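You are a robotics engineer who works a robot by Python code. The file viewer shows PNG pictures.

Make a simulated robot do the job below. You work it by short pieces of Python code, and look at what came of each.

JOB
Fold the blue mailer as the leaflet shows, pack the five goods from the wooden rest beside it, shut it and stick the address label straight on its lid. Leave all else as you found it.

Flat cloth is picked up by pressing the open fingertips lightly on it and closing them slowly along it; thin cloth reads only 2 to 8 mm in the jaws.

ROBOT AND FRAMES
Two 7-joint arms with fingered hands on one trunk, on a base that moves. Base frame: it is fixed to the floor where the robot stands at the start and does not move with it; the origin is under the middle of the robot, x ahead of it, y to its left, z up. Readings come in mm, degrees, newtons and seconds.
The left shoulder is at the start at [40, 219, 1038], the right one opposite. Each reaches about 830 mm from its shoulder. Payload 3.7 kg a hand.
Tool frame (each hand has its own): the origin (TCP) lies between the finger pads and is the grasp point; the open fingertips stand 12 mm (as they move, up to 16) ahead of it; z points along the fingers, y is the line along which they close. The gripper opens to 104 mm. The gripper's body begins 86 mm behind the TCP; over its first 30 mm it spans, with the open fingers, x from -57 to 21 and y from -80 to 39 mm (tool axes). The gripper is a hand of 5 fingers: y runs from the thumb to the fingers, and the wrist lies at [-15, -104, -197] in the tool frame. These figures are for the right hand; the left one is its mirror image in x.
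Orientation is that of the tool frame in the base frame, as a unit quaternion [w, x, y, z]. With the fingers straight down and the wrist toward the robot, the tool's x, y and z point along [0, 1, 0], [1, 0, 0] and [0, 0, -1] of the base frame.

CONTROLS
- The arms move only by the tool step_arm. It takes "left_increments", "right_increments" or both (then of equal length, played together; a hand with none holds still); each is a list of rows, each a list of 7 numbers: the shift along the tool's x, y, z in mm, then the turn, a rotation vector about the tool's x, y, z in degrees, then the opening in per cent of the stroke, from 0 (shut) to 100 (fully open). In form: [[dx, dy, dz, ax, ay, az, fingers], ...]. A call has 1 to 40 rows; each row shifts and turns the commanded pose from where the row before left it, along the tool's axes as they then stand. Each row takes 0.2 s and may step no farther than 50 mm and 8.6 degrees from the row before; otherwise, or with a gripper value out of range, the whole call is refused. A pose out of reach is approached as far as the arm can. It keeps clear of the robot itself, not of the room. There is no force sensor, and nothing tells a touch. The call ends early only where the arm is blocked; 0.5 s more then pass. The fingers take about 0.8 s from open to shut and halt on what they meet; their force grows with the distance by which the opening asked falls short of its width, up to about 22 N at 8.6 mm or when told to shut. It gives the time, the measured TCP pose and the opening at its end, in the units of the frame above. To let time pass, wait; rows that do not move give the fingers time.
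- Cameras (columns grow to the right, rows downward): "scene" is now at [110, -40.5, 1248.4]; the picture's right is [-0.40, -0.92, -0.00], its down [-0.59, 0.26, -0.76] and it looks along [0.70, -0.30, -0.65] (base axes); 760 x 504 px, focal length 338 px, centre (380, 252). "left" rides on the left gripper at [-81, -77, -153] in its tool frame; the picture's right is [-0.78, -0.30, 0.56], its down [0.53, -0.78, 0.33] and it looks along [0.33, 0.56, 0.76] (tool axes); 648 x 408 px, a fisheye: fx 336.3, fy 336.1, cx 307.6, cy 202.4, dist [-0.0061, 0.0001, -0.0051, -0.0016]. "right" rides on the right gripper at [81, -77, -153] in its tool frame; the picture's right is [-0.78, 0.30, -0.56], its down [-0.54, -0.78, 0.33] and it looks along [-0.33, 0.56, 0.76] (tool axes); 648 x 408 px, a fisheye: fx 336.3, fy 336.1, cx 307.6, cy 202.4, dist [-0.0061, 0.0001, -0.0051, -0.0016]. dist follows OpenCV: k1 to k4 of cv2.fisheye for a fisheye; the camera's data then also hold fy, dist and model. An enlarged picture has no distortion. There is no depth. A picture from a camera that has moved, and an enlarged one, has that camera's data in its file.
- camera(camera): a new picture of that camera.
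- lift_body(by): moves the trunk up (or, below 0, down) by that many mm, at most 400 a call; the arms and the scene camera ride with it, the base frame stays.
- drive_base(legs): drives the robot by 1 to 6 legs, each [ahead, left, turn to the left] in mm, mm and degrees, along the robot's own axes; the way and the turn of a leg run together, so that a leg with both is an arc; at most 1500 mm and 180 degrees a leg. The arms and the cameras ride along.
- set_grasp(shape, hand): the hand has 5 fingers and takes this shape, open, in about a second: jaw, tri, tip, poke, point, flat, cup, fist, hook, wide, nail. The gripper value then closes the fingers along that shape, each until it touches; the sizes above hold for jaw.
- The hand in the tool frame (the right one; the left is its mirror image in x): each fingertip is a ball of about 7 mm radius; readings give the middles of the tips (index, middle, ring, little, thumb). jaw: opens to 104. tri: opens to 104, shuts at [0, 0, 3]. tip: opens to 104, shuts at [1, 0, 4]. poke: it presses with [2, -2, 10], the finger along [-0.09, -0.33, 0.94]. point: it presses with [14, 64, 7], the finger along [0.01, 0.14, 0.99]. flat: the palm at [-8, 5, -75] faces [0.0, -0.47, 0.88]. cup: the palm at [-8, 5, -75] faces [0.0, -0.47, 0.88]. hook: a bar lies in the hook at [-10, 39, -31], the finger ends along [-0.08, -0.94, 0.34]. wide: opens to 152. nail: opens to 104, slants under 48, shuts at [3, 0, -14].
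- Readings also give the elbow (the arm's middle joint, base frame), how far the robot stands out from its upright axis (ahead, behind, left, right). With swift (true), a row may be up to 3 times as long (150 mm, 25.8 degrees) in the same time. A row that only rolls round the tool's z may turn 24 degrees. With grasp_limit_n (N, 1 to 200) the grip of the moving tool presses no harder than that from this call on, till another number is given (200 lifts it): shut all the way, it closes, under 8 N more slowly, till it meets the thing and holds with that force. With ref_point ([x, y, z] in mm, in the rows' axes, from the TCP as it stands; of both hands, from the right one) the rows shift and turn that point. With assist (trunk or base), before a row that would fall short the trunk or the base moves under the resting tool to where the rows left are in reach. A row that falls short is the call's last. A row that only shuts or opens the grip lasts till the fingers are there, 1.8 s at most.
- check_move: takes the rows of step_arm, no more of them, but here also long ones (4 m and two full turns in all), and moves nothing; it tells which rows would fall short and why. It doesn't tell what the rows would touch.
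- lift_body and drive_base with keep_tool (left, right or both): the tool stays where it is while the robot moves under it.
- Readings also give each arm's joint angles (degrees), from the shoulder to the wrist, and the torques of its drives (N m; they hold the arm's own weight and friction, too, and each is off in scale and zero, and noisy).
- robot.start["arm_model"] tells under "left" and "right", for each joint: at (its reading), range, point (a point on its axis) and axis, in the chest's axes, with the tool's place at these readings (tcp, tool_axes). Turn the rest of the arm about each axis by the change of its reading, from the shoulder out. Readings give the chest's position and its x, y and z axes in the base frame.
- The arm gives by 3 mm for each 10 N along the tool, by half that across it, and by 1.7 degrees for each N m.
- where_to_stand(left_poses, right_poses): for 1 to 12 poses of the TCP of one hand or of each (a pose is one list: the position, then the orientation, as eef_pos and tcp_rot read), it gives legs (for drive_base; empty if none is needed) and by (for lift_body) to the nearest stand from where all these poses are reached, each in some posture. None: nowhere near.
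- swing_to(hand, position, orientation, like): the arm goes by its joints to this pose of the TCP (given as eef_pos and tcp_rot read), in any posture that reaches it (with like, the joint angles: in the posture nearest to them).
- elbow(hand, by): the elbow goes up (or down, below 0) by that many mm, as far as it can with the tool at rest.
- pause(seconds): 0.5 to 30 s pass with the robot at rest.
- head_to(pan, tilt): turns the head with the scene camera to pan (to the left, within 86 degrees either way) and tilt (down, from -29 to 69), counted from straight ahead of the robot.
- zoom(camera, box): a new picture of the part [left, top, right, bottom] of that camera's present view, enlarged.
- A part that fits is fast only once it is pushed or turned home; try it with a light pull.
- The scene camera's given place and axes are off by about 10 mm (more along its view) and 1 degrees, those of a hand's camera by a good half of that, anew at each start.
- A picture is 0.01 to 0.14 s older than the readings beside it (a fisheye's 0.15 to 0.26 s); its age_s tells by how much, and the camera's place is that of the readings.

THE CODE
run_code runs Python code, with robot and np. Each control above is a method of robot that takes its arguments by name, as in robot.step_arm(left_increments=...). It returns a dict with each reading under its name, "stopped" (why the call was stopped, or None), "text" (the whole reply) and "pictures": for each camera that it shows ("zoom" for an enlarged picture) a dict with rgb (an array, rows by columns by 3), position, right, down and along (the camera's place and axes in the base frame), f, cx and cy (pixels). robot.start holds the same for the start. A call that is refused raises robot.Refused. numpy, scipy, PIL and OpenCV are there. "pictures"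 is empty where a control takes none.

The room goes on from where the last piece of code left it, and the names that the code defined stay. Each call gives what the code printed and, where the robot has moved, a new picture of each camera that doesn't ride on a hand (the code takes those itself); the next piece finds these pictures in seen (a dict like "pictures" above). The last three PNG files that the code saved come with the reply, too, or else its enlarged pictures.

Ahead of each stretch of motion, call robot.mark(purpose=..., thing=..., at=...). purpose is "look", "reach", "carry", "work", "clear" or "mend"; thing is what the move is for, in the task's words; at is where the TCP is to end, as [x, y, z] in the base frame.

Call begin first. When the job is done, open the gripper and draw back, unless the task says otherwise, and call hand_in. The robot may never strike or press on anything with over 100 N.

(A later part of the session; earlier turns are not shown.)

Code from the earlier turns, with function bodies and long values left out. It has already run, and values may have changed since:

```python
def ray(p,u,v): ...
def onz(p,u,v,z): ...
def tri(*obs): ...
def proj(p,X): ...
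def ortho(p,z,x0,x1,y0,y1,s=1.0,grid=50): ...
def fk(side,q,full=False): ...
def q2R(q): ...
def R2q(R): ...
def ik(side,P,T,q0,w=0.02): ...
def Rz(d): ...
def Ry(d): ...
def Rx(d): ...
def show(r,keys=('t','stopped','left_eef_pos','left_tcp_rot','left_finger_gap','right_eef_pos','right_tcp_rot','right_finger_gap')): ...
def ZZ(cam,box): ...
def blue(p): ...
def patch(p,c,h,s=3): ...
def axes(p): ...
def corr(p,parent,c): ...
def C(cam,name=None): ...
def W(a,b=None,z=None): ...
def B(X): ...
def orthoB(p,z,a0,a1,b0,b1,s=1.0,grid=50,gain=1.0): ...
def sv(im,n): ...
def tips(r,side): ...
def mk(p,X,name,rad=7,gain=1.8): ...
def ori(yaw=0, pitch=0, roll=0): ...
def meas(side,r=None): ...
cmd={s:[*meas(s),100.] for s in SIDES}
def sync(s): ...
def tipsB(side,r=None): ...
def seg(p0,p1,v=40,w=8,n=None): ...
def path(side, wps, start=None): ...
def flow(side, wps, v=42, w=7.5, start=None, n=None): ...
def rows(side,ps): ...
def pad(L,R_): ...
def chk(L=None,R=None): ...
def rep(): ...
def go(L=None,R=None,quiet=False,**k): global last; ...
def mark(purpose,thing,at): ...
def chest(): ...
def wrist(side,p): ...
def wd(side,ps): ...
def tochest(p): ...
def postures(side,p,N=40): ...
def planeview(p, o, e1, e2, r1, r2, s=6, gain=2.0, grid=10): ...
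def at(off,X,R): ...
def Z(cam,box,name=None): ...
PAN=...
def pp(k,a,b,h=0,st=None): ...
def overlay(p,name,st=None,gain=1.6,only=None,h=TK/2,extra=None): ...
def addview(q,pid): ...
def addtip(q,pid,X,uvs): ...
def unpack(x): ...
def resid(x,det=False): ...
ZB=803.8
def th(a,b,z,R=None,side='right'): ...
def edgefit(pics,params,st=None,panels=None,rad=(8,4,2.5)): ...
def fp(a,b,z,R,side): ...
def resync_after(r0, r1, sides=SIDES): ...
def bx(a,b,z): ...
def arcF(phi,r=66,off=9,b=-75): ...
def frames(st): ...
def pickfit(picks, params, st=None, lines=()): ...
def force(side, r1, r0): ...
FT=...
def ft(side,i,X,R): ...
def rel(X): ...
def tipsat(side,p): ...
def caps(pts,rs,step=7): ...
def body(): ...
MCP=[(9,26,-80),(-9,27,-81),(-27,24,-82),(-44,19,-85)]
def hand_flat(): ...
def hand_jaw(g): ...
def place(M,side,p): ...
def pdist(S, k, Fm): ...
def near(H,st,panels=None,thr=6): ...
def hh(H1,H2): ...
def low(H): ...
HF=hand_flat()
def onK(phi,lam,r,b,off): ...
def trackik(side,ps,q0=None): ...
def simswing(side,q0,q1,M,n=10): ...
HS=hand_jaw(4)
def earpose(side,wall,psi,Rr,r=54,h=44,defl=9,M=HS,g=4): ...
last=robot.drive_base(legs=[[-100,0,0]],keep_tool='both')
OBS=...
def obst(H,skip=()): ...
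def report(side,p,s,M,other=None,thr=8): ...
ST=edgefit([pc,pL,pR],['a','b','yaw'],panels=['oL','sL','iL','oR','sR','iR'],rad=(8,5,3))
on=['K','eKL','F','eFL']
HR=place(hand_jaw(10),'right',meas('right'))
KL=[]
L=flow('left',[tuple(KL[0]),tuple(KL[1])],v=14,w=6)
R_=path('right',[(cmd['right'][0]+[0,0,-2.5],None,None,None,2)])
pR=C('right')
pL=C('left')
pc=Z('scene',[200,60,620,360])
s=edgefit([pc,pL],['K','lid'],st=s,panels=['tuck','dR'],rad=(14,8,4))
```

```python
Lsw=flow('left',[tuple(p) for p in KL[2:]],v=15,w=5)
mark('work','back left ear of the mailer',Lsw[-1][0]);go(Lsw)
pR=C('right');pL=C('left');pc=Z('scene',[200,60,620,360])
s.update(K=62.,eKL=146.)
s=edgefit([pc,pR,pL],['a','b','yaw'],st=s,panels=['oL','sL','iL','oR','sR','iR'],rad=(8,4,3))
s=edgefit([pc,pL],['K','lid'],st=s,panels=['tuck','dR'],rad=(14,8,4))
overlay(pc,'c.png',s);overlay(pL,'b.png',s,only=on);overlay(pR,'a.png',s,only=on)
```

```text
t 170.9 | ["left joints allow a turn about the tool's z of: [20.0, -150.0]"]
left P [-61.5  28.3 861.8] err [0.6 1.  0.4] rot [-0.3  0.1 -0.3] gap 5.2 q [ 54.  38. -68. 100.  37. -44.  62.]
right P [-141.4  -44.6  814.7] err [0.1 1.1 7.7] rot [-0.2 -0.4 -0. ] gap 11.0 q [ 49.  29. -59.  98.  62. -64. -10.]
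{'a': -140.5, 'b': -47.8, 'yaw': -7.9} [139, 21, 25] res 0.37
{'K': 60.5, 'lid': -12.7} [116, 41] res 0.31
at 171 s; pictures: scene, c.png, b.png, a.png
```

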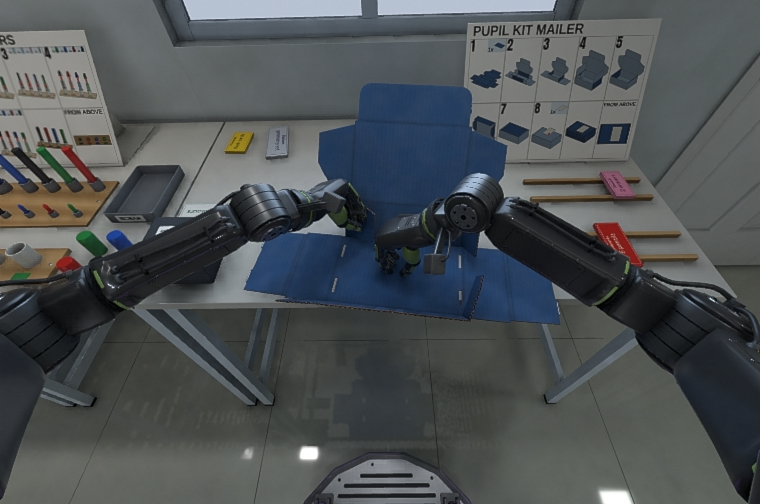

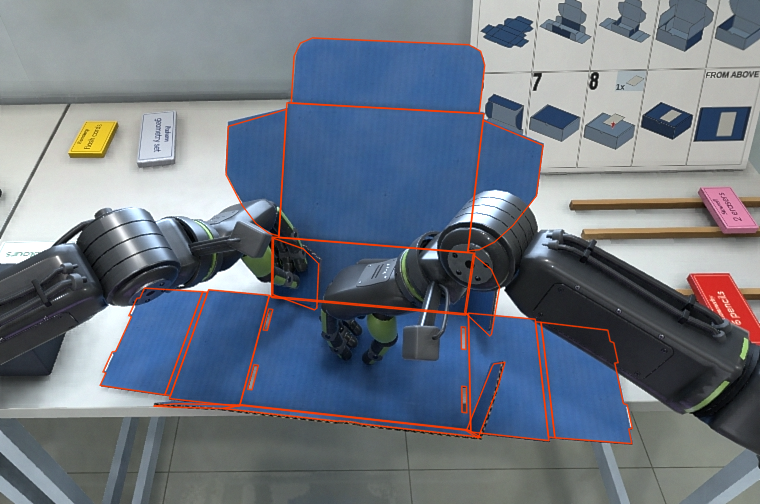

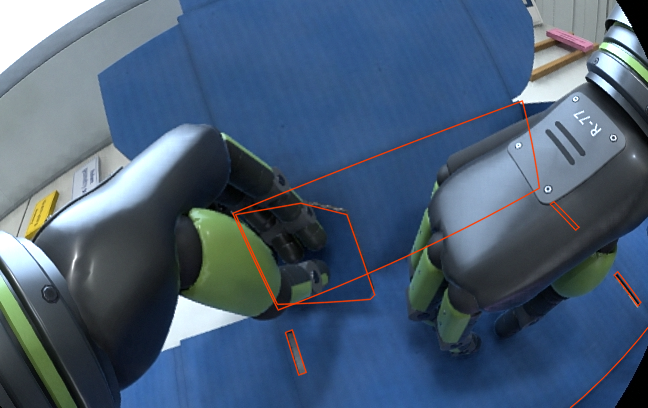

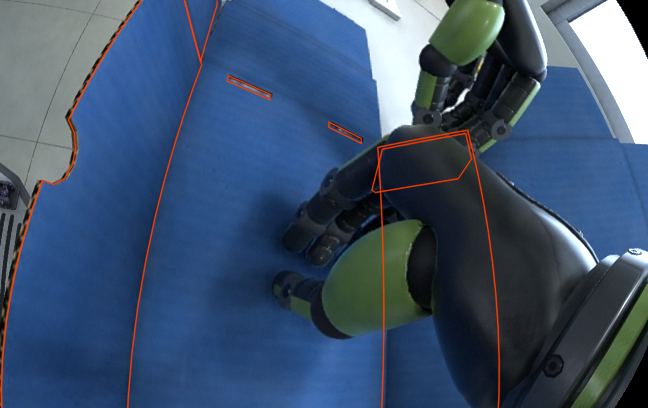

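```python
ST.update(a=s['a'],b=s['b'],yaw=s['yaw'],K=60.,lid=-12.,eKL=73.,F=57.)
def oriB(yaw,pit=0,rol=0): return ori(yaw+ST['yaw'],pit,rol)
HR=place(hand_jaw(10),'right',meas('right'))
FL=[]
for psi,yaw,pit,rol,h,r_ in [(-12,30,27,0,52,50),(6,31,27,0,52,48),(28,36,25,0,48,46),(52,44,22,0,46,45),(76,50,18,0,44,45),(100,46,10,0,44,46),(125,36,2,0,46,49),(140,28,-3,0,48,52),(149,25,-5,0,48,52)]:
    p,s_,e=earpose('left','F',psi,oriB(-yaw,pit,-rol),h=h,r=r_,defl=14 if psi<90 else 0);FL.append(p);print(psi,end='');report('left',p,s_,HS,HR)
Lrel=flow('left',[tuple(KL[4]),tuple(KL[3]),(bx(25,160,866),oriB(-22,24,-24)),(bx(-60,238,862),oriB(-28,24,-10)),(bx(-150,222,836),oriB(-30,26,0)),tuple(FL[0])],v=32,w=7)
for p in Lrel[2:]:report('left',p,ST,HS)
Lsw=flow('left',[tuple(p) for p in FL[1:]],v=17,w=6,start=Lrel[-1])
chk(Lrel+Lsw)
```

```text
-12   [-280.  133.  812.] [268.] (48, 'table', 'little') (136, 'disp', 'palm') [(-0.0, 'eFL', 'little', [-140, 193], 'out'), (0.9, 'eFL', 'ring', [-148, 177], 'out')] (173, 'index', 'index')
6   [-257.  146.  827.] [277.] (36, 'table', 'ring') (117, 'disp', 'palm') [(-0.0, 'eFL', 'ring', [-143, 189], 'out'), (5.2, 'eFL', 'middle', [-150, 174], 'out'), (7.2, 'eFL', 'little', [-140, 195], 'out')] (165, 'index', 'index')
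28   [-224.  146.  843.] [300.] (36, 'table', 'middle') (103, 'disp', 'palm') [(0.0, 'eFL', 'ring', [-139, 195], 'out'), (0.7, 'eFL', 'middle', [-146, 182], 'out'), (1.0, 'eFL', 'index', [-152, 167], 'out')] (147, 'index', 'index')
52   [-199.  139.  853.] [331.] (38, 'table', 'thumb') (92, 'disp', 'wrist') [(-0.0, 'eFL', 'index', [-150, 173], 'out'), (4.3, 'eFL', 'middle', [-143, 188], 'out')] (129, 'index', 'index')
76   [-185.  124.  861.] [351.] (47, 'table', 'thumb') (102, 'disp', 'wrist') [(-0.0, 'eFL', 'index', [-145, 183], 'out')] (109, 'index', 'index')
100   [-181.   97.  869.] [343.] (56, 'table', 'thumb') (145, 'disp', 'wrist') [(-0.0, 'eFL', 'index', [-140, 194], 'out')] (77, 'index', 'index')
125   [-188.   65.  870.] [333.] (58, 'table', 'index') (193, 'disp', 'wrist') [(-0.0, 'eFL', 'index', [-122, 178], 'out'), (7.1, 'eFL', 'thumb', [-129, 160], 'out')] (46, 'index', 'index')
140   [-197.   50.  868.] [333.] (55, 'table', 'middle') (218, 'disp', 'little') [(0.0, 'eFL', 'index', [-123, 181], 'out'), (0.4, 'eFL', 'thumb', [-132, 163], 'out')] (35, 'index', 'palm')
149   [-202.   45.  865.] [334.] (52, 'table', 'middle') (221, 'disp', 'little') [(0.0, 'eFL', 'thumb', [-133, 163], 'out'), (3.1, 'eFL', 'index', [-122, 180], 'out')] (33, 'index', 'index')
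   [-79.  73. 866.] [392.] (49, 'table', 'ring') (94, 'disp', 'wrist') [(-8.7, 'eKL', 'middle', [119, 172], 'out'), (-2.1, 'eKL', 'index', [146, 182], 'in'), (1.9, 'eKL', 'thumb', [108, 195], 'in')] 
   [-86.  90. 866.] [398.] (50, 'table', 'ring') (80, 'disp', 'wrist') [(-9.1, 'eKL', 'index', [133, 190], 'out'), (-6.0, 'eKL', 'thumb', [103, 195], 'out'), (4.1, 'eKL', 'middle', [115, 183], 'out')] 
   [-95. 110. 866.] [402.] (51, 'table', 'ring') (74, 'disp', 'wrist') [(3.6, 'eKL', 'index', [113, 195], 'out')] 
   [-110.  138.  866.] [391.] (51, 'table', 'thumb') (68, 'disp', 'wrist') [] 
   [-129.  168.  865.] [379.] (50, 'table', 'thumb') (59, 'disp', 'wrist') [] 
   [-152.  191.  863.] [364.] (48, 'table', 'thumb') (60, 'disp', 'wrist') [] 
   [-176.  196.  861.] [343.] (46, 'table', 'thumb') (64, 'disp', 'palm') [] 
   [-209.  196.  854.] [315.] (41, 'table', 'thumb') (68, 'disp', 'little') [] 
   [-242.  194.  844.] [292.] (41, 'table', 'ring') (72, 'disp', 'little') [] 
   [-262.  191.  834.] [280.] (44, 'table', 'ring') (82, 'disp', 'little') [] 
   [-274.  169.  824.] [272.] (48, 'table', 'ring') (105, 'disp', 'little') [] 
   [-280.  133.  812.] [268.] (48, 'table', 'little') (136, 'disp', 'palm') [(7.0, 'eFL', 'ring', [-149, 176], 'out'), (7.5, 'eFL', 'little', [-141, 192], 'out')] 
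check 27 : every row is in reach
left fingertips at the last pose, as now bent (base frame): [[436.0, -362.0, 862.0], [445.0, -349.0, 862.0], [457.0, -337.0, 866.0], [470.0, -328.0, 878.0], [423.0, -345.0, 865.0]]
at 171 s; pictures: scene
```

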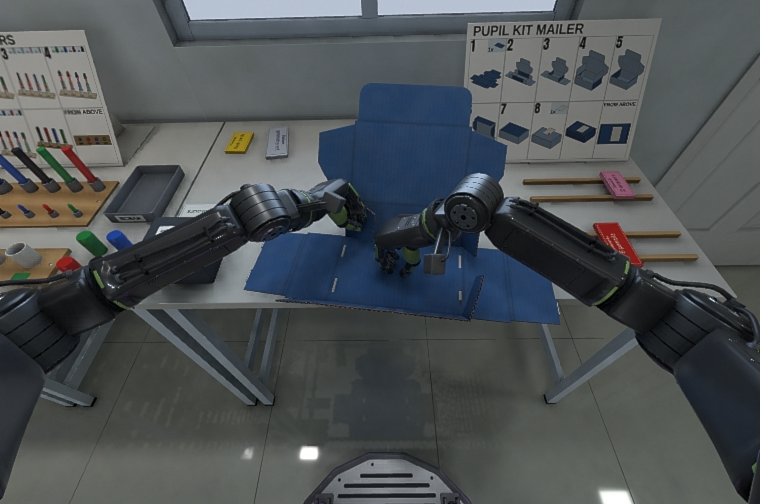

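```python
import inspect
print(ST)
print(len(Lrel),len(Lsw))
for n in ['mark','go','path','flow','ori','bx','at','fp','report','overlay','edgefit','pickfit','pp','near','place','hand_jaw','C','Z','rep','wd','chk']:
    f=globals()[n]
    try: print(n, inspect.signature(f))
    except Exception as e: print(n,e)
print(cmd)
p=C('scene','s0')
z=Z('scene',[200,60,620,360],'z0')
```

```text
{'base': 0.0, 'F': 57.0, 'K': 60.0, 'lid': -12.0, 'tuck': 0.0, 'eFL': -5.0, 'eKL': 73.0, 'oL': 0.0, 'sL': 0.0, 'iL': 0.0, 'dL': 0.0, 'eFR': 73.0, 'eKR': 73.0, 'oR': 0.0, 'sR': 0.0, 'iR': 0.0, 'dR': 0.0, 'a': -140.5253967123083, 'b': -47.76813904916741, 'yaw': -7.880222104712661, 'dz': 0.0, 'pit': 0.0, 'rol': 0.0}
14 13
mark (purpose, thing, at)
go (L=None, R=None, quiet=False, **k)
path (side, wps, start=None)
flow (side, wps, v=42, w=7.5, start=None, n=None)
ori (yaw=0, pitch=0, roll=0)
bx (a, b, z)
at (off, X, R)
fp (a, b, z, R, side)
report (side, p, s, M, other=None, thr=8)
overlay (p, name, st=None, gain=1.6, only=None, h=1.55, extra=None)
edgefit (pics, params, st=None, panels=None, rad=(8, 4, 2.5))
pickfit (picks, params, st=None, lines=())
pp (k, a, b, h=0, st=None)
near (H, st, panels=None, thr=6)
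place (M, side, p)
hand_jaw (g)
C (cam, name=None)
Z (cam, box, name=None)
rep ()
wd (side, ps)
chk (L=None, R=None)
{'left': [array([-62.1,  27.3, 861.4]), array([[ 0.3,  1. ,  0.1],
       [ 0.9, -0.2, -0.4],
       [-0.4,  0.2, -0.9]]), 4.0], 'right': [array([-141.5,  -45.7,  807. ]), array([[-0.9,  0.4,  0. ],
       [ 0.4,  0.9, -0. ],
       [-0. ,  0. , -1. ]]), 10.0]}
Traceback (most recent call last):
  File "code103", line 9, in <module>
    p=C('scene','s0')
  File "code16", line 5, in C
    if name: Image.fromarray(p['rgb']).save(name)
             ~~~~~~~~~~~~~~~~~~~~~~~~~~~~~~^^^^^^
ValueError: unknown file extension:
at 171 s; pictures: none, as the robot has not moved
```

```python
p=C('scene','s0.png')
z=Z('scene',[200,60,620,360],'z0.png')
l=C('left','l0.png')
print(chk(Lrel+Lsw))
```

```text
check 27 : every row is in reach
left fingertips at the last pose, as now bent (base frame): [[436.0, -362.0, 862.0], [445.0, -349.0, 862.0], [457.0, -337.0, 866.0], [470.0, -328.0, 878.0], [423.0, -345.0, 865.0]]
None
at 171 s; pictures: scene, s0.png, z0.png, l0.png
```

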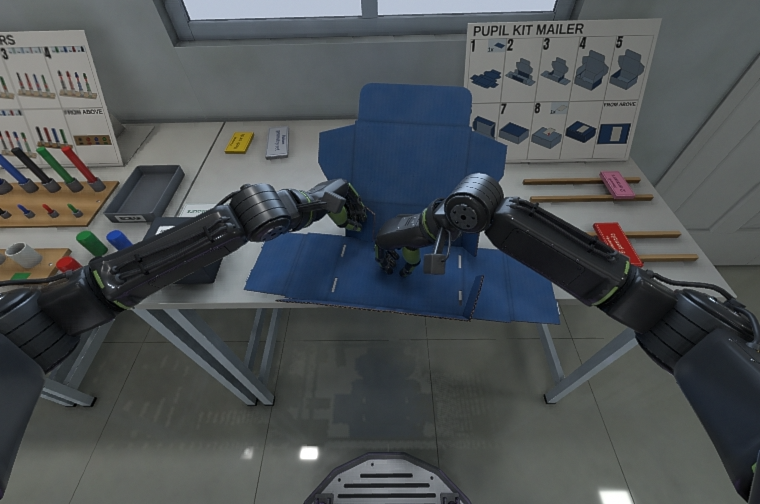

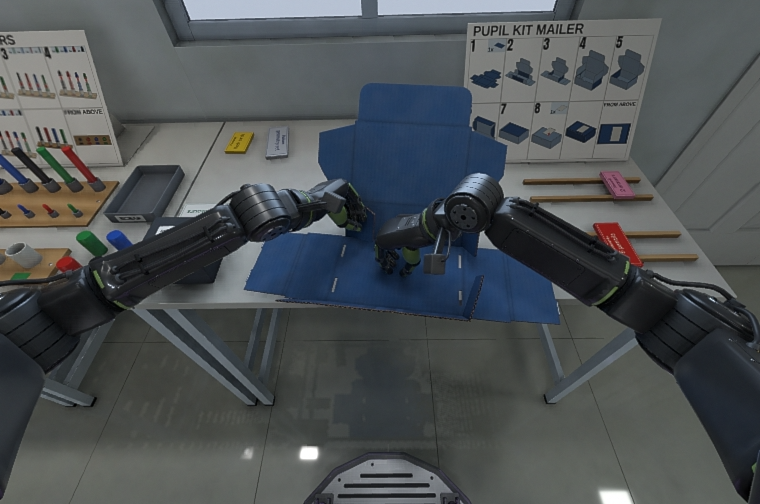

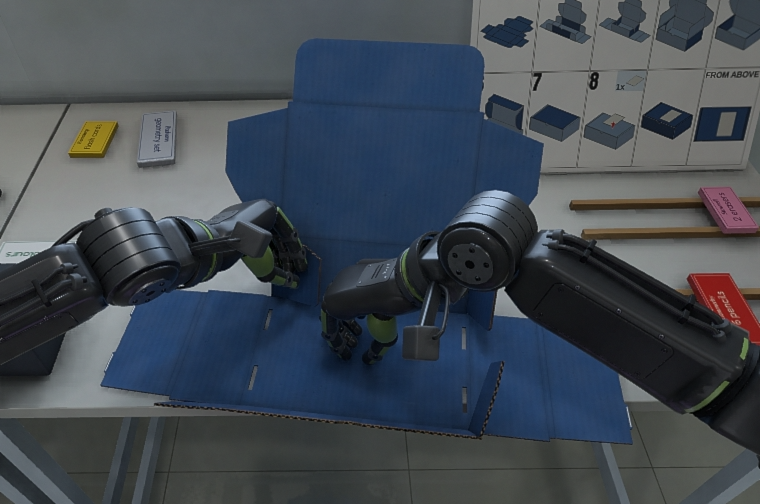

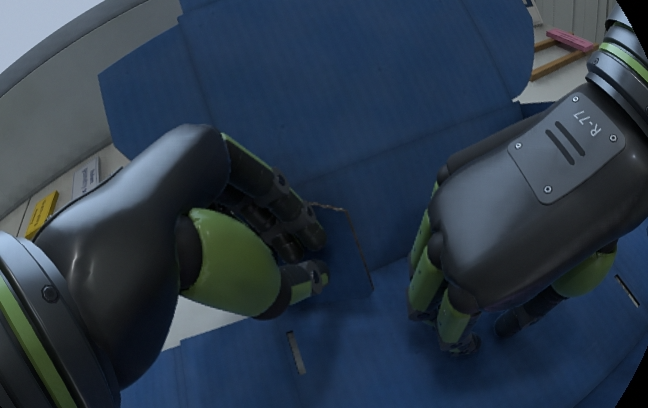

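```python
mark('reach','front left ear of the mailer',[-230,110,865])
r=go(Lrel,quiet=True)
mark('work','front left ear of the mailer',[-202,45,865])
r=go(Lsw)
z=Z('scene',[200,60,620,360],'z0.png')
l=C('left','l0.png')
```

```text
t 177.6 | ["left joints allow a turn about the tool's z of: [210.0, -120.0]"]
left P [-199.6   43.1  865.3] err [ 2.3 -2.   0.1] rot [-0.1 -0.1  0.1] gap 4.3 q [  91.   38. -106.  122.   53.  -59.   62.]
right P [-142.4  -44.8  816. ] err [-0.9  0.9  9. ] rot [-0.1 -0.3 -0. ] gap 11.9 q [ 50.  29. -60.  98.  62. -64. -10.]
at 178 s; pictures: scene, z0.png, l0.png
```

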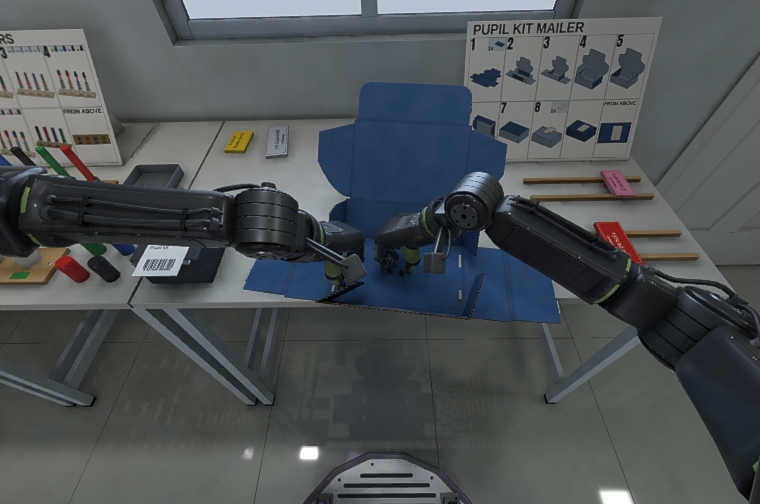

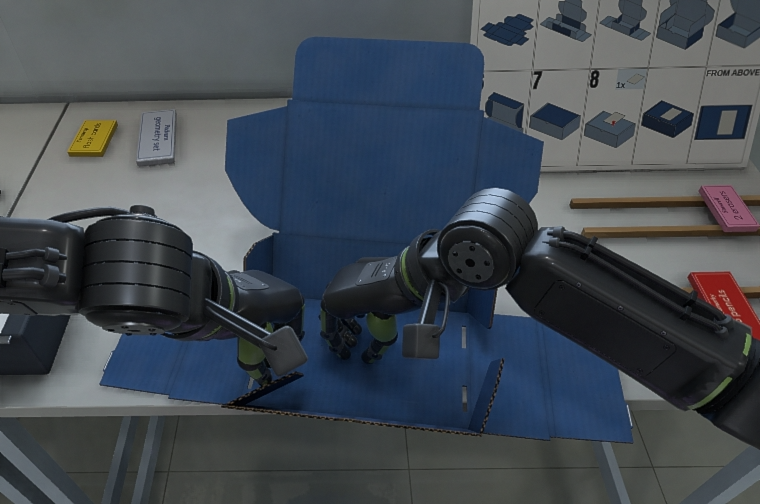

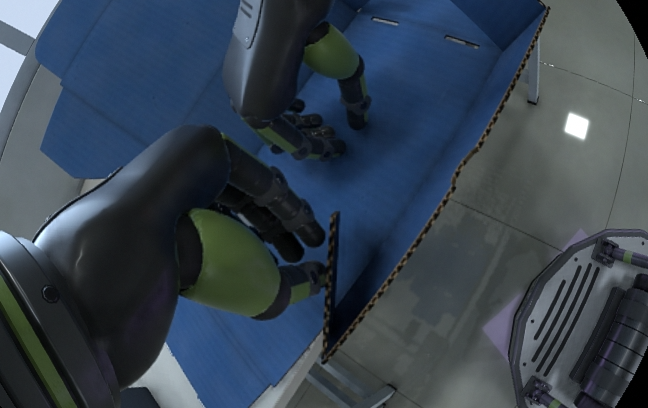

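```python
np.set_printoptions(precision=1,suppress=True,linewidth=160)
for k,v in PAN.items():
    if k[-1]!='L': print(k,[np.array(x).tolist() if hasattr(x,'__len__') and not isinstance(x,str) else x for x in v] if not isinstance(v,dict) else v)
print('FT',FT)
print('HF',type(HF),getattr(HF,'shape',None))
H=hand_jaw(100); print(type(H), getattr(H,'shape',None))
print(HF if len(HF)<120 else HF[:120])
print(robot.start['arm_model']['right'])
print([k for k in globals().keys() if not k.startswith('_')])
```

```text
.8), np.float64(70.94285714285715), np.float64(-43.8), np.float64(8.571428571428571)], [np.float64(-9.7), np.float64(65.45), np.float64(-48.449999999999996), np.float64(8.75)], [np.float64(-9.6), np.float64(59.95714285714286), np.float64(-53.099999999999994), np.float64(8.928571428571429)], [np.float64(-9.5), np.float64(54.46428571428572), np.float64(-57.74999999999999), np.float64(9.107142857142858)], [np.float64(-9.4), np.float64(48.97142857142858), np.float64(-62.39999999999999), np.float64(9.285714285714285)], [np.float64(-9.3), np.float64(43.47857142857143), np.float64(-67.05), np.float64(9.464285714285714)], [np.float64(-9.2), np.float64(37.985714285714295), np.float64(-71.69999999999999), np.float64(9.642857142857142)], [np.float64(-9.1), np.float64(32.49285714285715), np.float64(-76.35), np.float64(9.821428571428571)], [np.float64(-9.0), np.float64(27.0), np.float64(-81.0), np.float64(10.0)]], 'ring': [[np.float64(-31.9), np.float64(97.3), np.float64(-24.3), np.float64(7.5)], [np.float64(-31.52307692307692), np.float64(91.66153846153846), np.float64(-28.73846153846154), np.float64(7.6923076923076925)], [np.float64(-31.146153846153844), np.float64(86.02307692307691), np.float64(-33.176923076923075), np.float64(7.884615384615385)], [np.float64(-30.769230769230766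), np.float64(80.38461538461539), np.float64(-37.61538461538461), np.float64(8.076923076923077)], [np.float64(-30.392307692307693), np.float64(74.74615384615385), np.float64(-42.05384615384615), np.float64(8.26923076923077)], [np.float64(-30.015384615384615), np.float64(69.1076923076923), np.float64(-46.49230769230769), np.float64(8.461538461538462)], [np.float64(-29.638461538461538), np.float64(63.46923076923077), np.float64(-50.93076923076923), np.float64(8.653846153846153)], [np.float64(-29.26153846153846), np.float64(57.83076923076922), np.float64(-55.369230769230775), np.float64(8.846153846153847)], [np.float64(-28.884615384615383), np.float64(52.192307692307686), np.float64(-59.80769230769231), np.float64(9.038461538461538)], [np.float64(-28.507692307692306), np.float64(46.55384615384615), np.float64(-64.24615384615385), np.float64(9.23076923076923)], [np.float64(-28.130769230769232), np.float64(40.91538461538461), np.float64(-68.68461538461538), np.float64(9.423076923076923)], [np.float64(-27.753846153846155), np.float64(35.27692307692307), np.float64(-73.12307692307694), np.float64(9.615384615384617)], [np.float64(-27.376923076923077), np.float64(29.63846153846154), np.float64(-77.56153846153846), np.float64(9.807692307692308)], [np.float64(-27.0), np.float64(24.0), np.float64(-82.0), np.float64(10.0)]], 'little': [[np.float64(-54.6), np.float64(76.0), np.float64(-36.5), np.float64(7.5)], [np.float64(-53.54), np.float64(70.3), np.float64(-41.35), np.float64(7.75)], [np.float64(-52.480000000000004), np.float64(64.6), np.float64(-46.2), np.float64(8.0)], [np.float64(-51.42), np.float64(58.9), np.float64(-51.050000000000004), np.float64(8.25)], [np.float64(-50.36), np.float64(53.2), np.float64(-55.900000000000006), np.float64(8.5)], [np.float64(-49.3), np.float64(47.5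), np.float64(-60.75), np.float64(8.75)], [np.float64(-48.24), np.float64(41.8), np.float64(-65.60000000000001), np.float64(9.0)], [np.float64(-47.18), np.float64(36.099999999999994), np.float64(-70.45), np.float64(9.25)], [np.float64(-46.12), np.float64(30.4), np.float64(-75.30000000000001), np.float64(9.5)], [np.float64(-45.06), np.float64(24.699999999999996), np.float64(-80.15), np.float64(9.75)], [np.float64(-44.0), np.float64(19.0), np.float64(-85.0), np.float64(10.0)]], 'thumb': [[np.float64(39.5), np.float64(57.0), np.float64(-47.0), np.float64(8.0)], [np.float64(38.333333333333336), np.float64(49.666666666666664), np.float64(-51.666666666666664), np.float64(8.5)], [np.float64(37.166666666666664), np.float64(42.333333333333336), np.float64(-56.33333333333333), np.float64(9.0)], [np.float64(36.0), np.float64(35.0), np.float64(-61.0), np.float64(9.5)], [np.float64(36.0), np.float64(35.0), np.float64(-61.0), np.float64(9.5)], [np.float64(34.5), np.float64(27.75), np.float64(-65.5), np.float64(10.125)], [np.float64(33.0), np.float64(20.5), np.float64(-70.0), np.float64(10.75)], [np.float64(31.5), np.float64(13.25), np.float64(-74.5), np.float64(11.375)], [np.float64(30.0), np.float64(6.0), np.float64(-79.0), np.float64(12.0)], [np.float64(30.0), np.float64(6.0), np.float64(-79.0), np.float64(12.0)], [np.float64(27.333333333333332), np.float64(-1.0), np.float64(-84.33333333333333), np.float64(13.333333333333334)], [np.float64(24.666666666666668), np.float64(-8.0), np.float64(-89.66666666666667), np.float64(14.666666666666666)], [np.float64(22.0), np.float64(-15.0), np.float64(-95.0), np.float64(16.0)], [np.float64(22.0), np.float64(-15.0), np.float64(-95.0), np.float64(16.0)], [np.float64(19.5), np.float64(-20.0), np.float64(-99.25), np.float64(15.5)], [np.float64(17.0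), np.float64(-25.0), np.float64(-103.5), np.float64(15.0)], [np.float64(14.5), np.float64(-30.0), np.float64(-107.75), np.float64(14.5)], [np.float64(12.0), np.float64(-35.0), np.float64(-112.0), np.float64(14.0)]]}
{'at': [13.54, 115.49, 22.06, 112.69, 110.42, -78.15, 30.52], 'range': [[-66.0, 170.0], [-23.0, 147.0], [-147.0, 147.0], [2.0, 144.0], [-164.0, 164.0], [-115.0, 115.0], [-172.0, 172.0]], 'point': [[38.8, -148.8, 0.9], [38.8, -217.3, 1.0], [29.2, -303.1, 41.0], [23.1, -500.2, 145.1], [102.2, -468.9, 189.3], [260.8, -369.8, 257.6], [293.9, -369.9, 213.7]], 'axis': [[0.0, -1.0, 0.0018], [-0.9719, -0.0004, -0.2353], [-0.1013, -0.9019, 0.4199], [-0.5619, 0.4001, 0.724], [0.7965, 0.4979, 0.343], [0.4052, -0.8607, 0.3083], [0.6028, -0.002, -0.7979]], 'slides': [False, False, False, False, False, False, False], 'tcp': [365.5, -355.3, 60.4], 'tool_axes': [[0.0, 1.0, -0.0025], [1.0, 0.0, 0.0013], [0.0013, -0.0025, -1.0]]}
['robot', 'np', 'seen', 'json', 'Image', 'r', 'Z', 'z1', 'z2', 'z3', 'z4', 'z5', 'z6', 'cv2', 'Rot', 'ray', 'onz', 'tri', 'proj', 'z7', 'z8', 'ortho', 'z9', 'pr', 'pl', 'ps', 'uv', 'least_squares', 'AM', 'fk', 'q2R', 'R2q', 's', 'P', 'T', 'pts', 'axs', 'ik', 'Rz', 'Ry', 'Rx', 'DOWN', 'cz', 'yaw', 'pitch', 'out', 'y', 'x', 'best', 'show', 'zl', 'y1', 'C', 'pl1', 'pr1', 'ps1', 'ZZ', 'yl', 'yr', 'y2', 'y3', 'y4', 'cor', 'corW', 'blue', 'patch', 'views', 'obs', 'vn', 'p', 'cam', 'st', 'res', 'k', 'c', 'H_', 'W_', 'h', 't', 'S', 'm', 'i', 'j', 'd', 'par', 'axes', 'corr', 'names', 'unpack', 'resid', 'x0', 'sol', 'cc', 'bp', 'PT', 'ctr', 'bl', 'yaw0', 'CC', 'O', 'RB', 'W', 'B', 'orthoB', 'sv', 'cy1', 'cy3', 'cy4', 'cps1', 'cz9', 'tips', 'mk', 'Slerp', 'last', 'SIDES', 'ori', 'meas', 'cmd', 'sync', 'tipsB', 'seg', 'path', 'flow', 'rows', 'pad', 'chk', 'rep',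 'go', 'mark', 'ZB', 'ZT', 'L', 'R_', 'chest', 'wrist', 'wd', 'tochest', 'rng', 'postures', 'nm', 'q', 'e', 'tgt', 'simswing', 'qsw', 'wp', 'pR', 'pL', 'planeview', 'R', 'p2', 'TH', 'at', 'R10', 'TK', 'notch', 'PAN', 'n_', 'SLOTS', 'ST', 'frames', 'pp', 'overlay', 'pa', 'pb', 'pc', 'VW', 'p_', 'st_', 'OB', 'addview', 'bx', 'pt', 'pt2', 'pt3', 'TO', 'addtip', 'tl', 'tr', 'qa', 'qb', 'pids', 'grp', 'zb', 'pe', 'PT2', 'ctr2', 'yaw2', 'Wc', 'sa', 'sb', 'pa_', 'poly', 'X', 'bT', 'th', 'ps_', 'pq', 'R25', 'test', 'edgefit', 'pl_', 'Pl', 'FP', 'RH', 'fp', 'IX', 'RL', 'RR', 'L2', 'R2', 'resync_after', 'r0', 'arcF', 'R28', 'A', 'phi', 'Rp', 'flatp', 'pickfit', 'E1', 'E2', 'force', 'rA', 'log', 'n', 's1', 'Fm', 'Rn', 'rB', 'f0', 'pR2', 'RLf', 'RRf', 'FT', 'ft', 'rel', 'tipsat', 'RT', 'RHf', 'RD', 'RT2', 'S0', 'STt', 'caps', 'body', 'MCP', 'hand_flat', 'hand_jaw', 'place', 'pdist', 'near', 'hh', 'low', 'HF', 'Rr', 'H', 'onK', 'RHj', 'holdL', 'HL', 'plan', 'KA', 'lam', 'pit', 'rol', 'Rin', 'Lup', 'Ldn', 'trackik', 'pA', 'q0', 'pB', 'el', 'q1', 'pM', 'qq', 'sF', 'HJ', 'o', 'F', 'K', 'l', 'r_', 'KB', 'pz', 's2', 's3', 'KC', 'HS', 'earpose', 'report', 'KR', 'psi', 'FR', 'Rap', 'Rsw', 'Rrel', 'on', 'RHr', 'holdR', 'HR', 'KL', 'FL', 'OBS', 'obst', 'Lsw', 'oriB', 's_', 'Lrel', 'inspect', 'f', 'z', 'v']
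at 178 s; pictures: none, as the robot has not moved
```

```python
def cp(x):
    if isinstance(x,(list,tuple,np.ndarray)): return [cp(i) for i in x]
    if isinstance(x,(float,np.floating)): return round(float(x),1)
    return x
for k,v in PAN.items():
    if k[-1]!='L': print(k,cp(v))
print('FT',cp(FT)); print('MCP',cp(MCP) if not isinstance(MCP,dict) else {k:cp(v) for k,v in MCP.items()})
for k,v in HF.items(): print(k,len(v),cp(v[0]),cp(v[-1]))
for g in (100,50,0):
  print('--',g)
  for k,v in hand_jaw(g).items(): print(k,len(v),cp(v[0]),cp(v[len(v)//3]),cp(v[2*len(v)//3]),cp(v[-1]))
print(list(last.keys()))
```

```text
base [None, None, None, [[-79.2, 123.2], [79.2, 123.2], [79.2, -123.2], [-79.2, -123.2]]]
F ['base', [-79.2, 0.0], [-1, 0], [[-79.2, 119.9], [-157.3, 120.4], [-157.3, 10.6], [-152.2, 9.2], [-148.5, 5.3], [-147.2, 0.0], [-148.5, -5.3], [-152.2, -9.2], [-157.3, -10.6], [-157.3, -120.4], [-79.2, -119.9]]]
K ['base', [79.2, 0.0], [1, 0], [[79.2, 119.9], [156.3, 119.9], [156.3, -119.9], [79.2, -119.9]]]
lid ['K', [156.3, 0.0], [1, 0], [[156.3, 111.8], [310.5, 111.8], [310.5, -111.8], [156.3, -111.8]]]
tuck ['lid', [310.5, 0], [1, 0], [[310.5, 106.8], [361.4, 106.8], [375.6, 100.7], [381.8, 87.0], [381.8, -87.0], [375.6, -100.7], [361.4, -106.8], [310.5, -106.8]]]
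eFR ['F', [0.0, -119.9], [0, -1], [[-82.2, -119.9], [-82.2, -191.3], [-85.3, -194.9], [-139.6, -194.9], [-151.7, -170.0], [-155.3, -119.9]]]
eKR ['K', [0.0, -119.9], [0, -1], [[82.2, -119.9], [82.2, -191.3], [85.3, -194.9], [139.6, -194.9], [151.7, -170.0], [154.3, -119.9]]]
oR ['base', [0.0, -123.2], [0, -1], [[-80.5, -123.2], [-80.5, -202.0], [80.5, -202.0], [80.5, -123.2]]]
sR ['oR', [0.0, -202.0], [0, -1], [[-76.4, -202.0], [-76.4, -208.5], [76.4, -208.5], [76.4, -202.0]]]
iR ['sR', [0.0, -208.5], [0, -1], [[-76.4, -208.5], [-73.6, -284.7], [-56.8, -284.7], [-55.8, -288.4], [-27.4, -288.4], [-26.4, -284.7], [26.4, -284.7], [27.4, -288.4], [55.8, -288.4], [56.8, -284.7], [73.6, -284.7], [76.4, -208.5]]]
dR ['lid', [0.0, -111.8], [0, -1], [[157.8, -111.8], [160.4, -124.5], [170.5, -140.7], [190.8, -158.9], [225.0, -180.1], [280.5, -180.1], [303.4, -111.8]]]
FT {'right': array([[ 12. ,  96. , -23.7],
       [-10.4, 103.9, -15.9],
       [-31.9,  97.3, -24.3],
       [-54.6,  76. , -36.5],
       [ 39.5,  56.7, -47.3]]), 'left': array([[-10.5,  93. , -20.6],
       [ 11.5, 105.9, -19.7],
       [ 33.1,  98.1, -23.1],
       [ 54.9,  75.7, -36.3],
       [-41. ,  56.3, -46.7]])}
MCP [[9, 26, -80], [-9, 27, -81], [-27, 24, -82], [-44, 19, -85]]
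palm 28 [8.0, 20.0, -88.0, 13.0] [-30.1, -38.0, -125.0, 22.0]
wrist 6 [-15.0, -62.0, -142.0, 36.0] [-15.0, -104.0, -197.0, 50.0]
cam 9 [88.0, -86.0, -166.0, 30.0] [10.0, -105.0, -190.0, 12.0]
index 13 [12.0, 96.0, -23.7, 7.5] [9.0, 26.0, -80.0, 10.0]
middle 15 [-10.4, 103.9, -15.9, 7.5] [-9.0, 27.0, -81.0, 10.0]
ring 14 [-31.9, 97.3, -24.3, 7.5] [-27.0, 24.0, -82.0, 10.0]
little 11 [-54.6, 76.0, -36.5, 7.5] [-44.0, 19.0, -85.0, 10.0]
thumb 18 [39.5, 57.0, -47.0, 8.0] [12.0, -35.0, -112.0, 14.0]
-- 100
palm 28 [8.0, 20.0, -88.0, 13.0] [-8.9, 0.0, -101.3, 15.7] [-23.0, -10.0, -108.0, 17.0] [-30.1, -38.0, -125.0, 22.0]
wrist 6 [-15.0, -62.0, -142.0, 36.0] [-15.0, -82.0, -168.0, 42.0] [-15.0, -93.0, -182.5, 46.0] [-15.0, -104.0, -197.0, 50.0]
cam 9 [88.0, -86.0, -166.0, 30.0] [75.0, -92.5, -175.0, 12.0] [36.0, -100.0, -184.0, 12.0] [10.0, -105.0, -190.0, 12.0]
index 14 [6.0, 59.0, 3.5, 7.5] [6.9, 54.9, -25.1, 8.7] [8.0, 42.2, -54.2, 9.3] [9.0, 26.0, -80.0, 10.0]
middle 14 [-11.0, 59.0, 3.8, 7.5] [-10.4, 53.9, -24.6, 8.7] [-9.7, 41.8, -54.3, 9.3] [-9.0, 27.0, -81.0, 10.0]
ring 14 [-27.5, 60.0, 0.0, 7.5] [-27.3, 55.2, -28.5, 8.7] [-27.2, 41.4, -57.0, 9.3] [-27.0, 24.0, -82.0, 10.0]
little 13 [-42.5, 57.0, -19.0, 7.5] [-43.0, 52.2, -43.8, 8.7] [-43.4, 41.3, -62.7, 9.2] [-44.0, 19.0, -85.0, 10.0]
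thumb 18 [0.0, -59.5, 2.5, 8.0] [0.7, -57.0, -39.9, 10.8] [1.4, -48.9, -79.4, 15.0] [2.0, -38.0, -112.0, 14.0]
-- 50
palm 28 [8.0, 20.0, -88.0, 13.0] [-8.9, 0.0, -101.3, 15.7] [-23.0, -10.0, -108.0, 17.0] [-30.1, -38.0, -125.0, 22.0]
wrist 6 [-15.0, -62.0, -142.0, 36.0] [-15.0, -82.0, -168.0, 42.0] [-15.0, -93.0, -182.5, 46.0] [-15.0, -104.0, -197.0, 50.0]
cam 9 [88.0, -86.0, -166.0, 30.0] [75.0, -92.5, -175.0, 12.0] [36.0, -100.0, -184.0, 12.0] [10.0, -105.0, -190.0, 12.0]
index 15 [6.0, 33.2, 3.5, 7.5] [6.9, 43.6, -23.8, 8.7] [8.0, 39.0, -53.1, 9.3] [9.0, 26.0, -80.0, 10.0]
middle 15 [-11.0, 33.2, 3.8, 7.5] [-10.4, 43.0, -23.6, 8.7] [-9.7, 38.9, -53.5, 9.3] [-9.0, 27.0, -81.0, 10.0]
ring 15 [-27.5, 34.2, 0.0, 7.5] [-27.3, 44.5, -27.4, 8.7] [-27.2, 38.7, -56.1, 9.3] [-27.0, 24.0, -82.0, 10.0]
little 12 [-42.5, 33.2, -15.5, 7.5] [-43.0, 41.0, -43.2, 8.8] [-43.5, 32.4, -66.0, 9.4] [-44.0, 19.0, -85.0, 10.0]
thumb 18 [0.0, -33.8, 2.5, 8.0] [0.7, -42.3, -39.9, 10.8] [1.4, -41.9, -79.4, 15.0] [2.0, -38.0, -112.0, 14.0]
-- 0
palm 28 [8.0, 20.0, -88.0, 13.0] [-8.9, 0.0, -101.3, 15.7] [-23.0, -10.0, -108.0, 17.0] [-30.1, -38.0, -125.0, 22.0]
wrist 6 [-15.0, -62.0, -142.0, 36.0] [-15.0, -82.0, -168.0, 42.0] [-15.0, -93.0, -182.5, 46.0] [-15.0, -104.0, -197.0, 50.0]
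cam 9 [88.0, -86.0, -166.0, 30.0] [75.0, -92.5, -175.0, 12.0] [36.0, -100.0, -184.0, 12.0] [10.0, -105.0, -190.0, 12.0]
index 15 [6.0, 7.5, 3.5, 7.5] [6.9, 24.4, -20.2, 8.7] [8.0, 29.1, -50.1, 9.3] [9.0, 26.0, -80.0, 10.0]
middle 15 [-11.0, 7.5, 3.8, 7.5] [-10.4, 23.4, -20.5, 8.7] [-9.7, 28.6, -50.9, 9.3] [-9.0, 27.0, -81.0, 10.0]
ring 15 [-27.5, 8.5, 0.0, 7.5] [-27.3, 26.1, -23.3, 8.7] [-27.2, 29.5, -52.7, 9.3] [-27.0, 24.0, -82.0, 10.0]
little 12 [-42.5, 9.5, -12.0, 7.5] [-43.0, 24.0, -36.8, 8.8] [-43.5, 24.0, -62.1, 9.4] [-44.0, 19.0, -85.0, 10.0]
thumb 20 [0.0, -8.0, 2.5, 8.0] [0.6, -24.0, -29.6, 10.0] [1.3, -34.5, -71.9, 14.0] [2.0, -38.0, -112.0, 14.0]
['stopped', 'text', 't', 'left_eef_pos', 'left_tcp_rot', 'left_finger_gap', 'left_shape', 'left_fingertips', 'left_joint angles', 'left_joint torques', 'left_elbow', 'right_eef_pos', 'right_tcp_rot', 'right_finger_gap', 'right_shape', 'right_fingertips', 'right_joint angles', 'right_joint torques', 'right_elbow', "left joints allow a turn about the tool's z of", 'trunk travel left (down, up)', 'robot x, y, heading', 'stands out', 'chest position', 'chest axes', 'head pan, tilt', 'pictures']
at 178 s; pictures: none, as the robot has not moved
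```

```python
for p in FL: print(rel(p[0]).round(1), p[2], p[1][:,2].round(2))
pS=C('scene'); pL=C('left'); pR=C('right','r0.png')
ST['eFL']=149; ST['eKL']=73
s=edgefit([pS,pL,pR],['a','b','yaw','F','K','lid','eFL','eFR'])
print(s)
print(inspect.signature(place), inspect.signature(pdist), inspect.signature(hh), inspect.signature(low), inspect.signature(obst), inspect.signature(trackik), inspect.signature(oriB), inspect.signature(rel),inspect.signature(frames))
H=place(HF,'left',(np.zeros(3),np.eye(3),100)); print(type(H)); print({k:np.array(v).shape for k,v in H.items()})
print(OBS)
```

```text
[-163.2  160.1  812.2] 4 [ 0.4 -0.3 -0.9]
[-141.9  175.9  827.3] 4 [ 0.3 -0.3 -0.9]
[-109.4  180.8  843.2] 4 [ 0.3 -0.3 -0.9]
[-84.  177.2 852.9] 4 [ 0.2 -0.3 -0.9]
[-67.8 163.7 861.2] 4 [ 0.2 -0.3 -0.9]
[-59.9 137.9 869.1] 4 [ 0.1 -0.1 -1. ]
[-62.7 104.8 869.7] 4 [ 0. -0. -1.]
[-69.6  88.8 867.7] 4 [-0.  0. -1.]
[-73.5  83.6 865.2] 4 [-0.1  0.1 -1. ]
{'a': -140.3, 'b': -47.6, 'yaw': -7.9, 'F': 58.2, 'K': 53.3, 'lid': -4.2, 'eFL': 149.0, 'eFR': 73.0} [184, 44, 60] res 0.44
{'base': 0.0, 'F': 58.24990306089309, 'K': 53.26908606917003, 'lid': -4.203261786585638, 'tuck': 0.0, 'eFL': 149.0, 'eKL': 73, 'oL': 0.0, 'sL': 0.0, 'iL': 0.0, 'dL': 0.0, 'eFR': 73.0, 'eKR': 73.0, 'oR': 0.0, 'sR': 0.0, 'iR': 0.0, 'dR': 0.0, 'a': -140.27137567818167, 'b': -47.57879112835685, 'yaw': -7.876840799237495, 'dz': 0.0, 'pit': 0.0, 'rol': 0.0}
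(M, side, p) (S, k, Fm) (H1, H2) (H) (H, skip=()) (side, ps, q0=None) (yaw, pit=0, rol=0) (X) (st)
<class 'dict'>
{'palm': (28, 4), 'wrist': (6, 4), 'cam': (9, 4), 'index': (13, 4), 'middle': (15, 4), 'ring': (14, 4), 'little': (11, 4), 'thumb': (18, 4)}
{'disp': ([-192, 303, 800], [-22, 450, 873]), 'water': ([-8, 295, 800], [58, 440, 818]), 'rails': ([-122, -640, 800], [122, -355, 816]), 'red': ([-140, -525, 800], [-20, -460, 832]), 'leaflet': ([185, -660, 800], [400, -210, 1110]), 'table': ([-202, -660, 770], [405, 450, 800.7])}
at 178 s; pictures: r0.png
```

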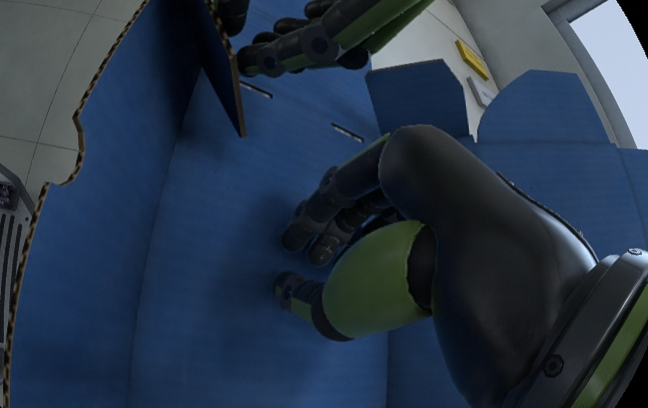

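```python
ST.update(s)
s=edgefit([pS,pL,pR],['a','b','yaw','F','K','lid','eKL','eKR','eFR','eFL'],st=dict(ST))
overlay(pR,'o1.png',s); overlay(Z('scene',[200,60,620,360]),'o2.png',s); overlay(pL,'o3.png',s)
```

```text
{'a': -140.3, 'b': -47.5, 'yaw': -7.9, 'F': 59.6, 'K': 54.2, 'lid': -5.3, 'eKL': 76.7, 'eKR': 73.0, 'eFR': 90.6, 'eFL': 149.0} [184, 74, 62] res 0.42
at 178 s; pictures: o1.png, o2.png, o3.png
```

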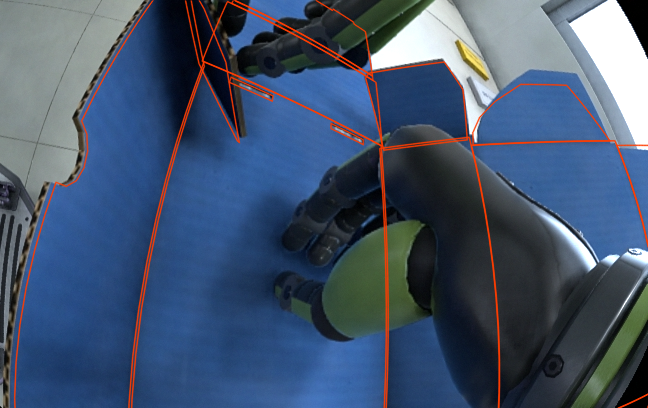

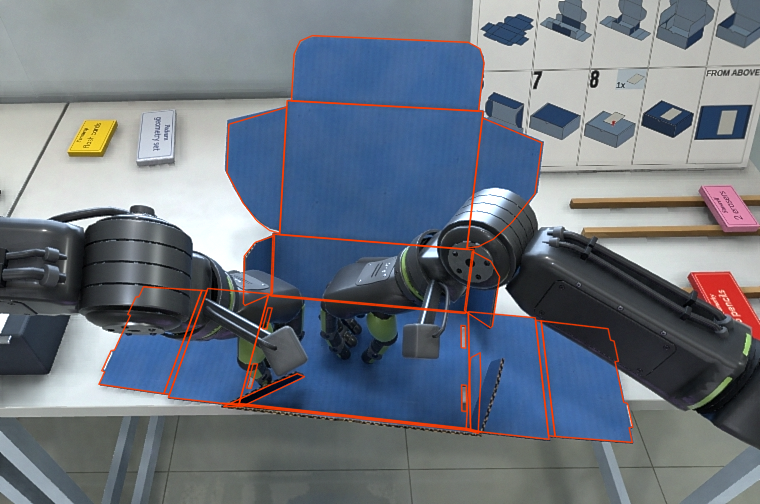

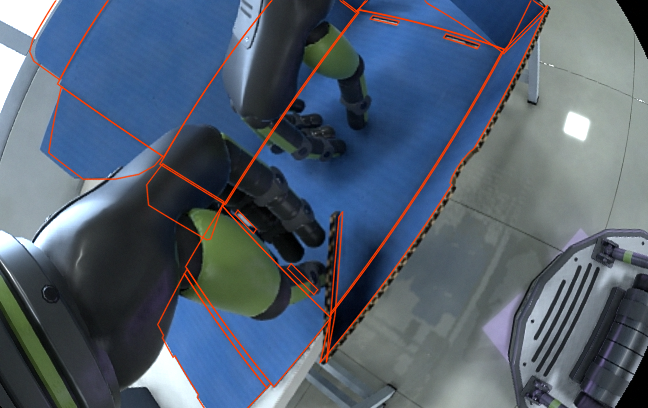

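```python
ST.update(a=-140.3,b=-47.5,yaw=-7.9,F=55,K=54,lid=-5,eKL=76,eFR=73,eKR=73,eFL=149,dL=-10)
print(bx(0,0,0), rel(bx(0,0,0)), oriB(0).round(2), ori(0).round(2))
def oR_(yaw,pit=0,rol=0): return Rz(ST['yaw'])@ori(yaw,pit,rol)
print(np.abs(oR_(-60,28,5)-oriB(-60,28,5)).max())
s=dict(ST); s.update(F=89,K=89,lid=0,eFL=75,eKL=76)
Fm=frames(s)
ref=np.array([17.5,33,-66.])  # left-hand tool point under the proximal phalanges
def dmin(H,k,Fm):
    o={n:float(np.min(pdist(v,k,Fm))) for n,v in H.items()}
    n=min(o,key=o.get); return n,round(o[n],1)
for yaw in (-90,-75,-60):
  for rol in (-8,0,8):
    for da in (0,8):
      R=oriB(yaw,28,rol)
      P=bx(da,131,ZB+72)-R@ref
      H=place(HF,'left',(P,R,100))
      print(yaw,rol,da,[ (n,[round(float(np.min(pdist(H[n],k,Fm))),1) for k in('eFL','eKL')]) for n in ('thumb','palm','index','middle','ring','little')], 'wrist z',round(low(H)['wrist'] if isinstance(low(H),dict) else 0))
```

```text
[-140.3  -47.5    0. ] [0. 0. 0.] [[ 0.1  1.   0. ]
 [ 1.  -0.1  0. ]
 [ 0.   0.  -1. ]] [[ 0.  1.  0.]
 [ 1.  0.  0.]
 [ 0.  0. -1.]]
4.440892098500626e-16
Traceback (most recent call last):
  File "code110", line 17, in <module>
    print(yaw,rol,da,[ (n,[round(float(np.min(pdist(H[n],k,Fm))),1) for k in('eFL','eKL')]) for n in ('thumb','palm','index','middle','ring','little')], 'wrist z',round(low(H)['wrist'] if isinstance(low(H),dict) else 0))
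                                       ~~~~~~^^^^^^^^^^^^^^^^^^
ValueError: setting an array element with a sequence. The requested array has an inhomogeneous shape after 2 dimensions. The detected shape was (3, 18) + inhomogeneous part.
at 178 s; pictures: none, as the robot has not moved
```

```python
o=pdist(H['thumb'],'eFL',Fm); print([np.array(x).shape for x in o]); print(o[0][:4],o[1][:4],o[2][:2])
print(low(H)); print(obst(H)); print(near(H,s))
```

```text
[(18,), (18, 2), (18,)]
[14.9  6.4 -1.9 -8.1] [[-154.1  137.4]
 [-153.8  140.8]
 [-153.6  144.2]
 [-153.3  147.7]] [24.4 16.4]
(57, 'little')
(18, 'disp', 'wrist')
[(-8.1, 'eFL', 'thumb', [-153, 148], 'in'), (-8.1, 'eKL', 'little', [151, 171], 'in'), (1.3, 'eFL', 'index', [-152, 170], 'in'), (3.6, 'eKL', 'ring', [145, 184], 'in')]
at 178 s; pictures: none, as the robot has not moved
```

```python
for yaw in (-90,-75,-60):
  for rol in (-8,0,8):
    for da in (0,8):
      R=oriB(yaw,28,rol)
      P=bx(da,131,ZB+80)-R@ref
      H=place(HF,'left',(P,R,100))
      print(yaw,rol,da,' '.join('%s %.0f/%.0f'%(n,*[np.min(pdist(H[n],k,Fm)[0]) for k in('eFL','eKL')]) for n in ('thumb','palm','index','middle','ring','little')), obst(H), 'wd',np.round(wd('left',[(P,R,100)])))
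```

```text
-90 -8 0 thumb -0/50 palm 18/13 index 8/34 middle 16/22 ring 22/11 little 33/-1 (24, 'disp', 'wrist') wd [531.]
-90 -8 8 thumb 1/43 palm 20/13 index 12/29 middle 19/18 ring 27/7 little 40/-2 (25, 'disp', 'wrist') wd [539.]
-90 0 0 thumb -8/48 palm 15/16 index 5/33 middle 14/22 ring 22/12 little 34/3 (24, 'disp', 'wrist') wd [525.]
-90 0 8 thumb -7/41 palm 17/15 index 8/27 middle 18/18 ring 27/9 little 41/3 (24, 'disp', 'wrist') wd [532.]
-90 8 0 thumb -11/46 palm 13/19 index 1/31 middle 13/21 ring 23/14 little 36/7 (22, 'disp', 'wrist') wd [519.]
-90 8 8 thumb -8/38 palm 14/18 index 5/25 middle 16/17 ring 27/10 little 42/7 (23, 'disp', 'wrist') wd [526.]
-75 -8 0 thumb -0/52 palm 14/19 index 9/35 middle 15/22 ring 20/10 little 31/-3 (23, 'disp', 'wrist') wd [489.]
-75 -8 8 thumb -0/45 palm 16/18 index 13/30 middle 19/18 ring 25/6 little 37/-3 (24, 'disp', 'wrist') wd [495.]
-75 0 0 thumb -7/50 palm 10/21 index 6/34 middle 14/22 ring 21/11 little 32/1 (24, 'disp', 'wrist') wd [482.]
-75 0 8 thumb -7/42 palm 12/20 index 9/28 middle 18/18 ring 25/8 little 38/1 (25, 'disp', 'wrist') wd [489.]
-75 8 0 thumb -10/48 palm 7/23 index 2/32 middle 12/21 ring 22/13 little 34/6 (24, 'disp', 'wrist') wd [476.]
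-75 8 8 thumb -12/40 palm 8/21 index 5/26 middle 16/18 ring 26/9 little 39/5 (24, 'disp', 'wrist') wd [483.]
-60 -8 0 thumb -1/54 palm 11/23 index 10/36 middle 15/22 ring 19/8 little 28/-6 (30, 'disp', 'wrist') wd [446.]
-60 -8 8 thumb -0/47 palm 12/21 index 13/31 middle 18/18 ring 23/4 little 34/-6 (30, 'disp', 'wrist') wd [453.]
-60 0 0 thumb -7/52 palm 7/24 index 6/34 middle 13/22 ring 20/10 little 30/-1 (31, 'disp', 'wrist') wd [440.]
-60 0 8 thumb -6/44 palm 8/22 index 9/29 middle 17/18 ring 24/6 little 35/-2 (32, 'disp', 'wrist') wd [447.]
-60 8 0 thumb -11/49 palm 4/25 index 3/33 middle 12/21 ring 21/11 little 32/3 (33, 'disp', 'wrist') wd [434.]
-60 8 8 thumb -9/42 palm 4/22 index 6/27 middle 15/18 ring 24/7 little 37/2 (33, 'disp', 'wrist') wd [441.]
at 178 s; pictures: none, as the robot has not moved
```

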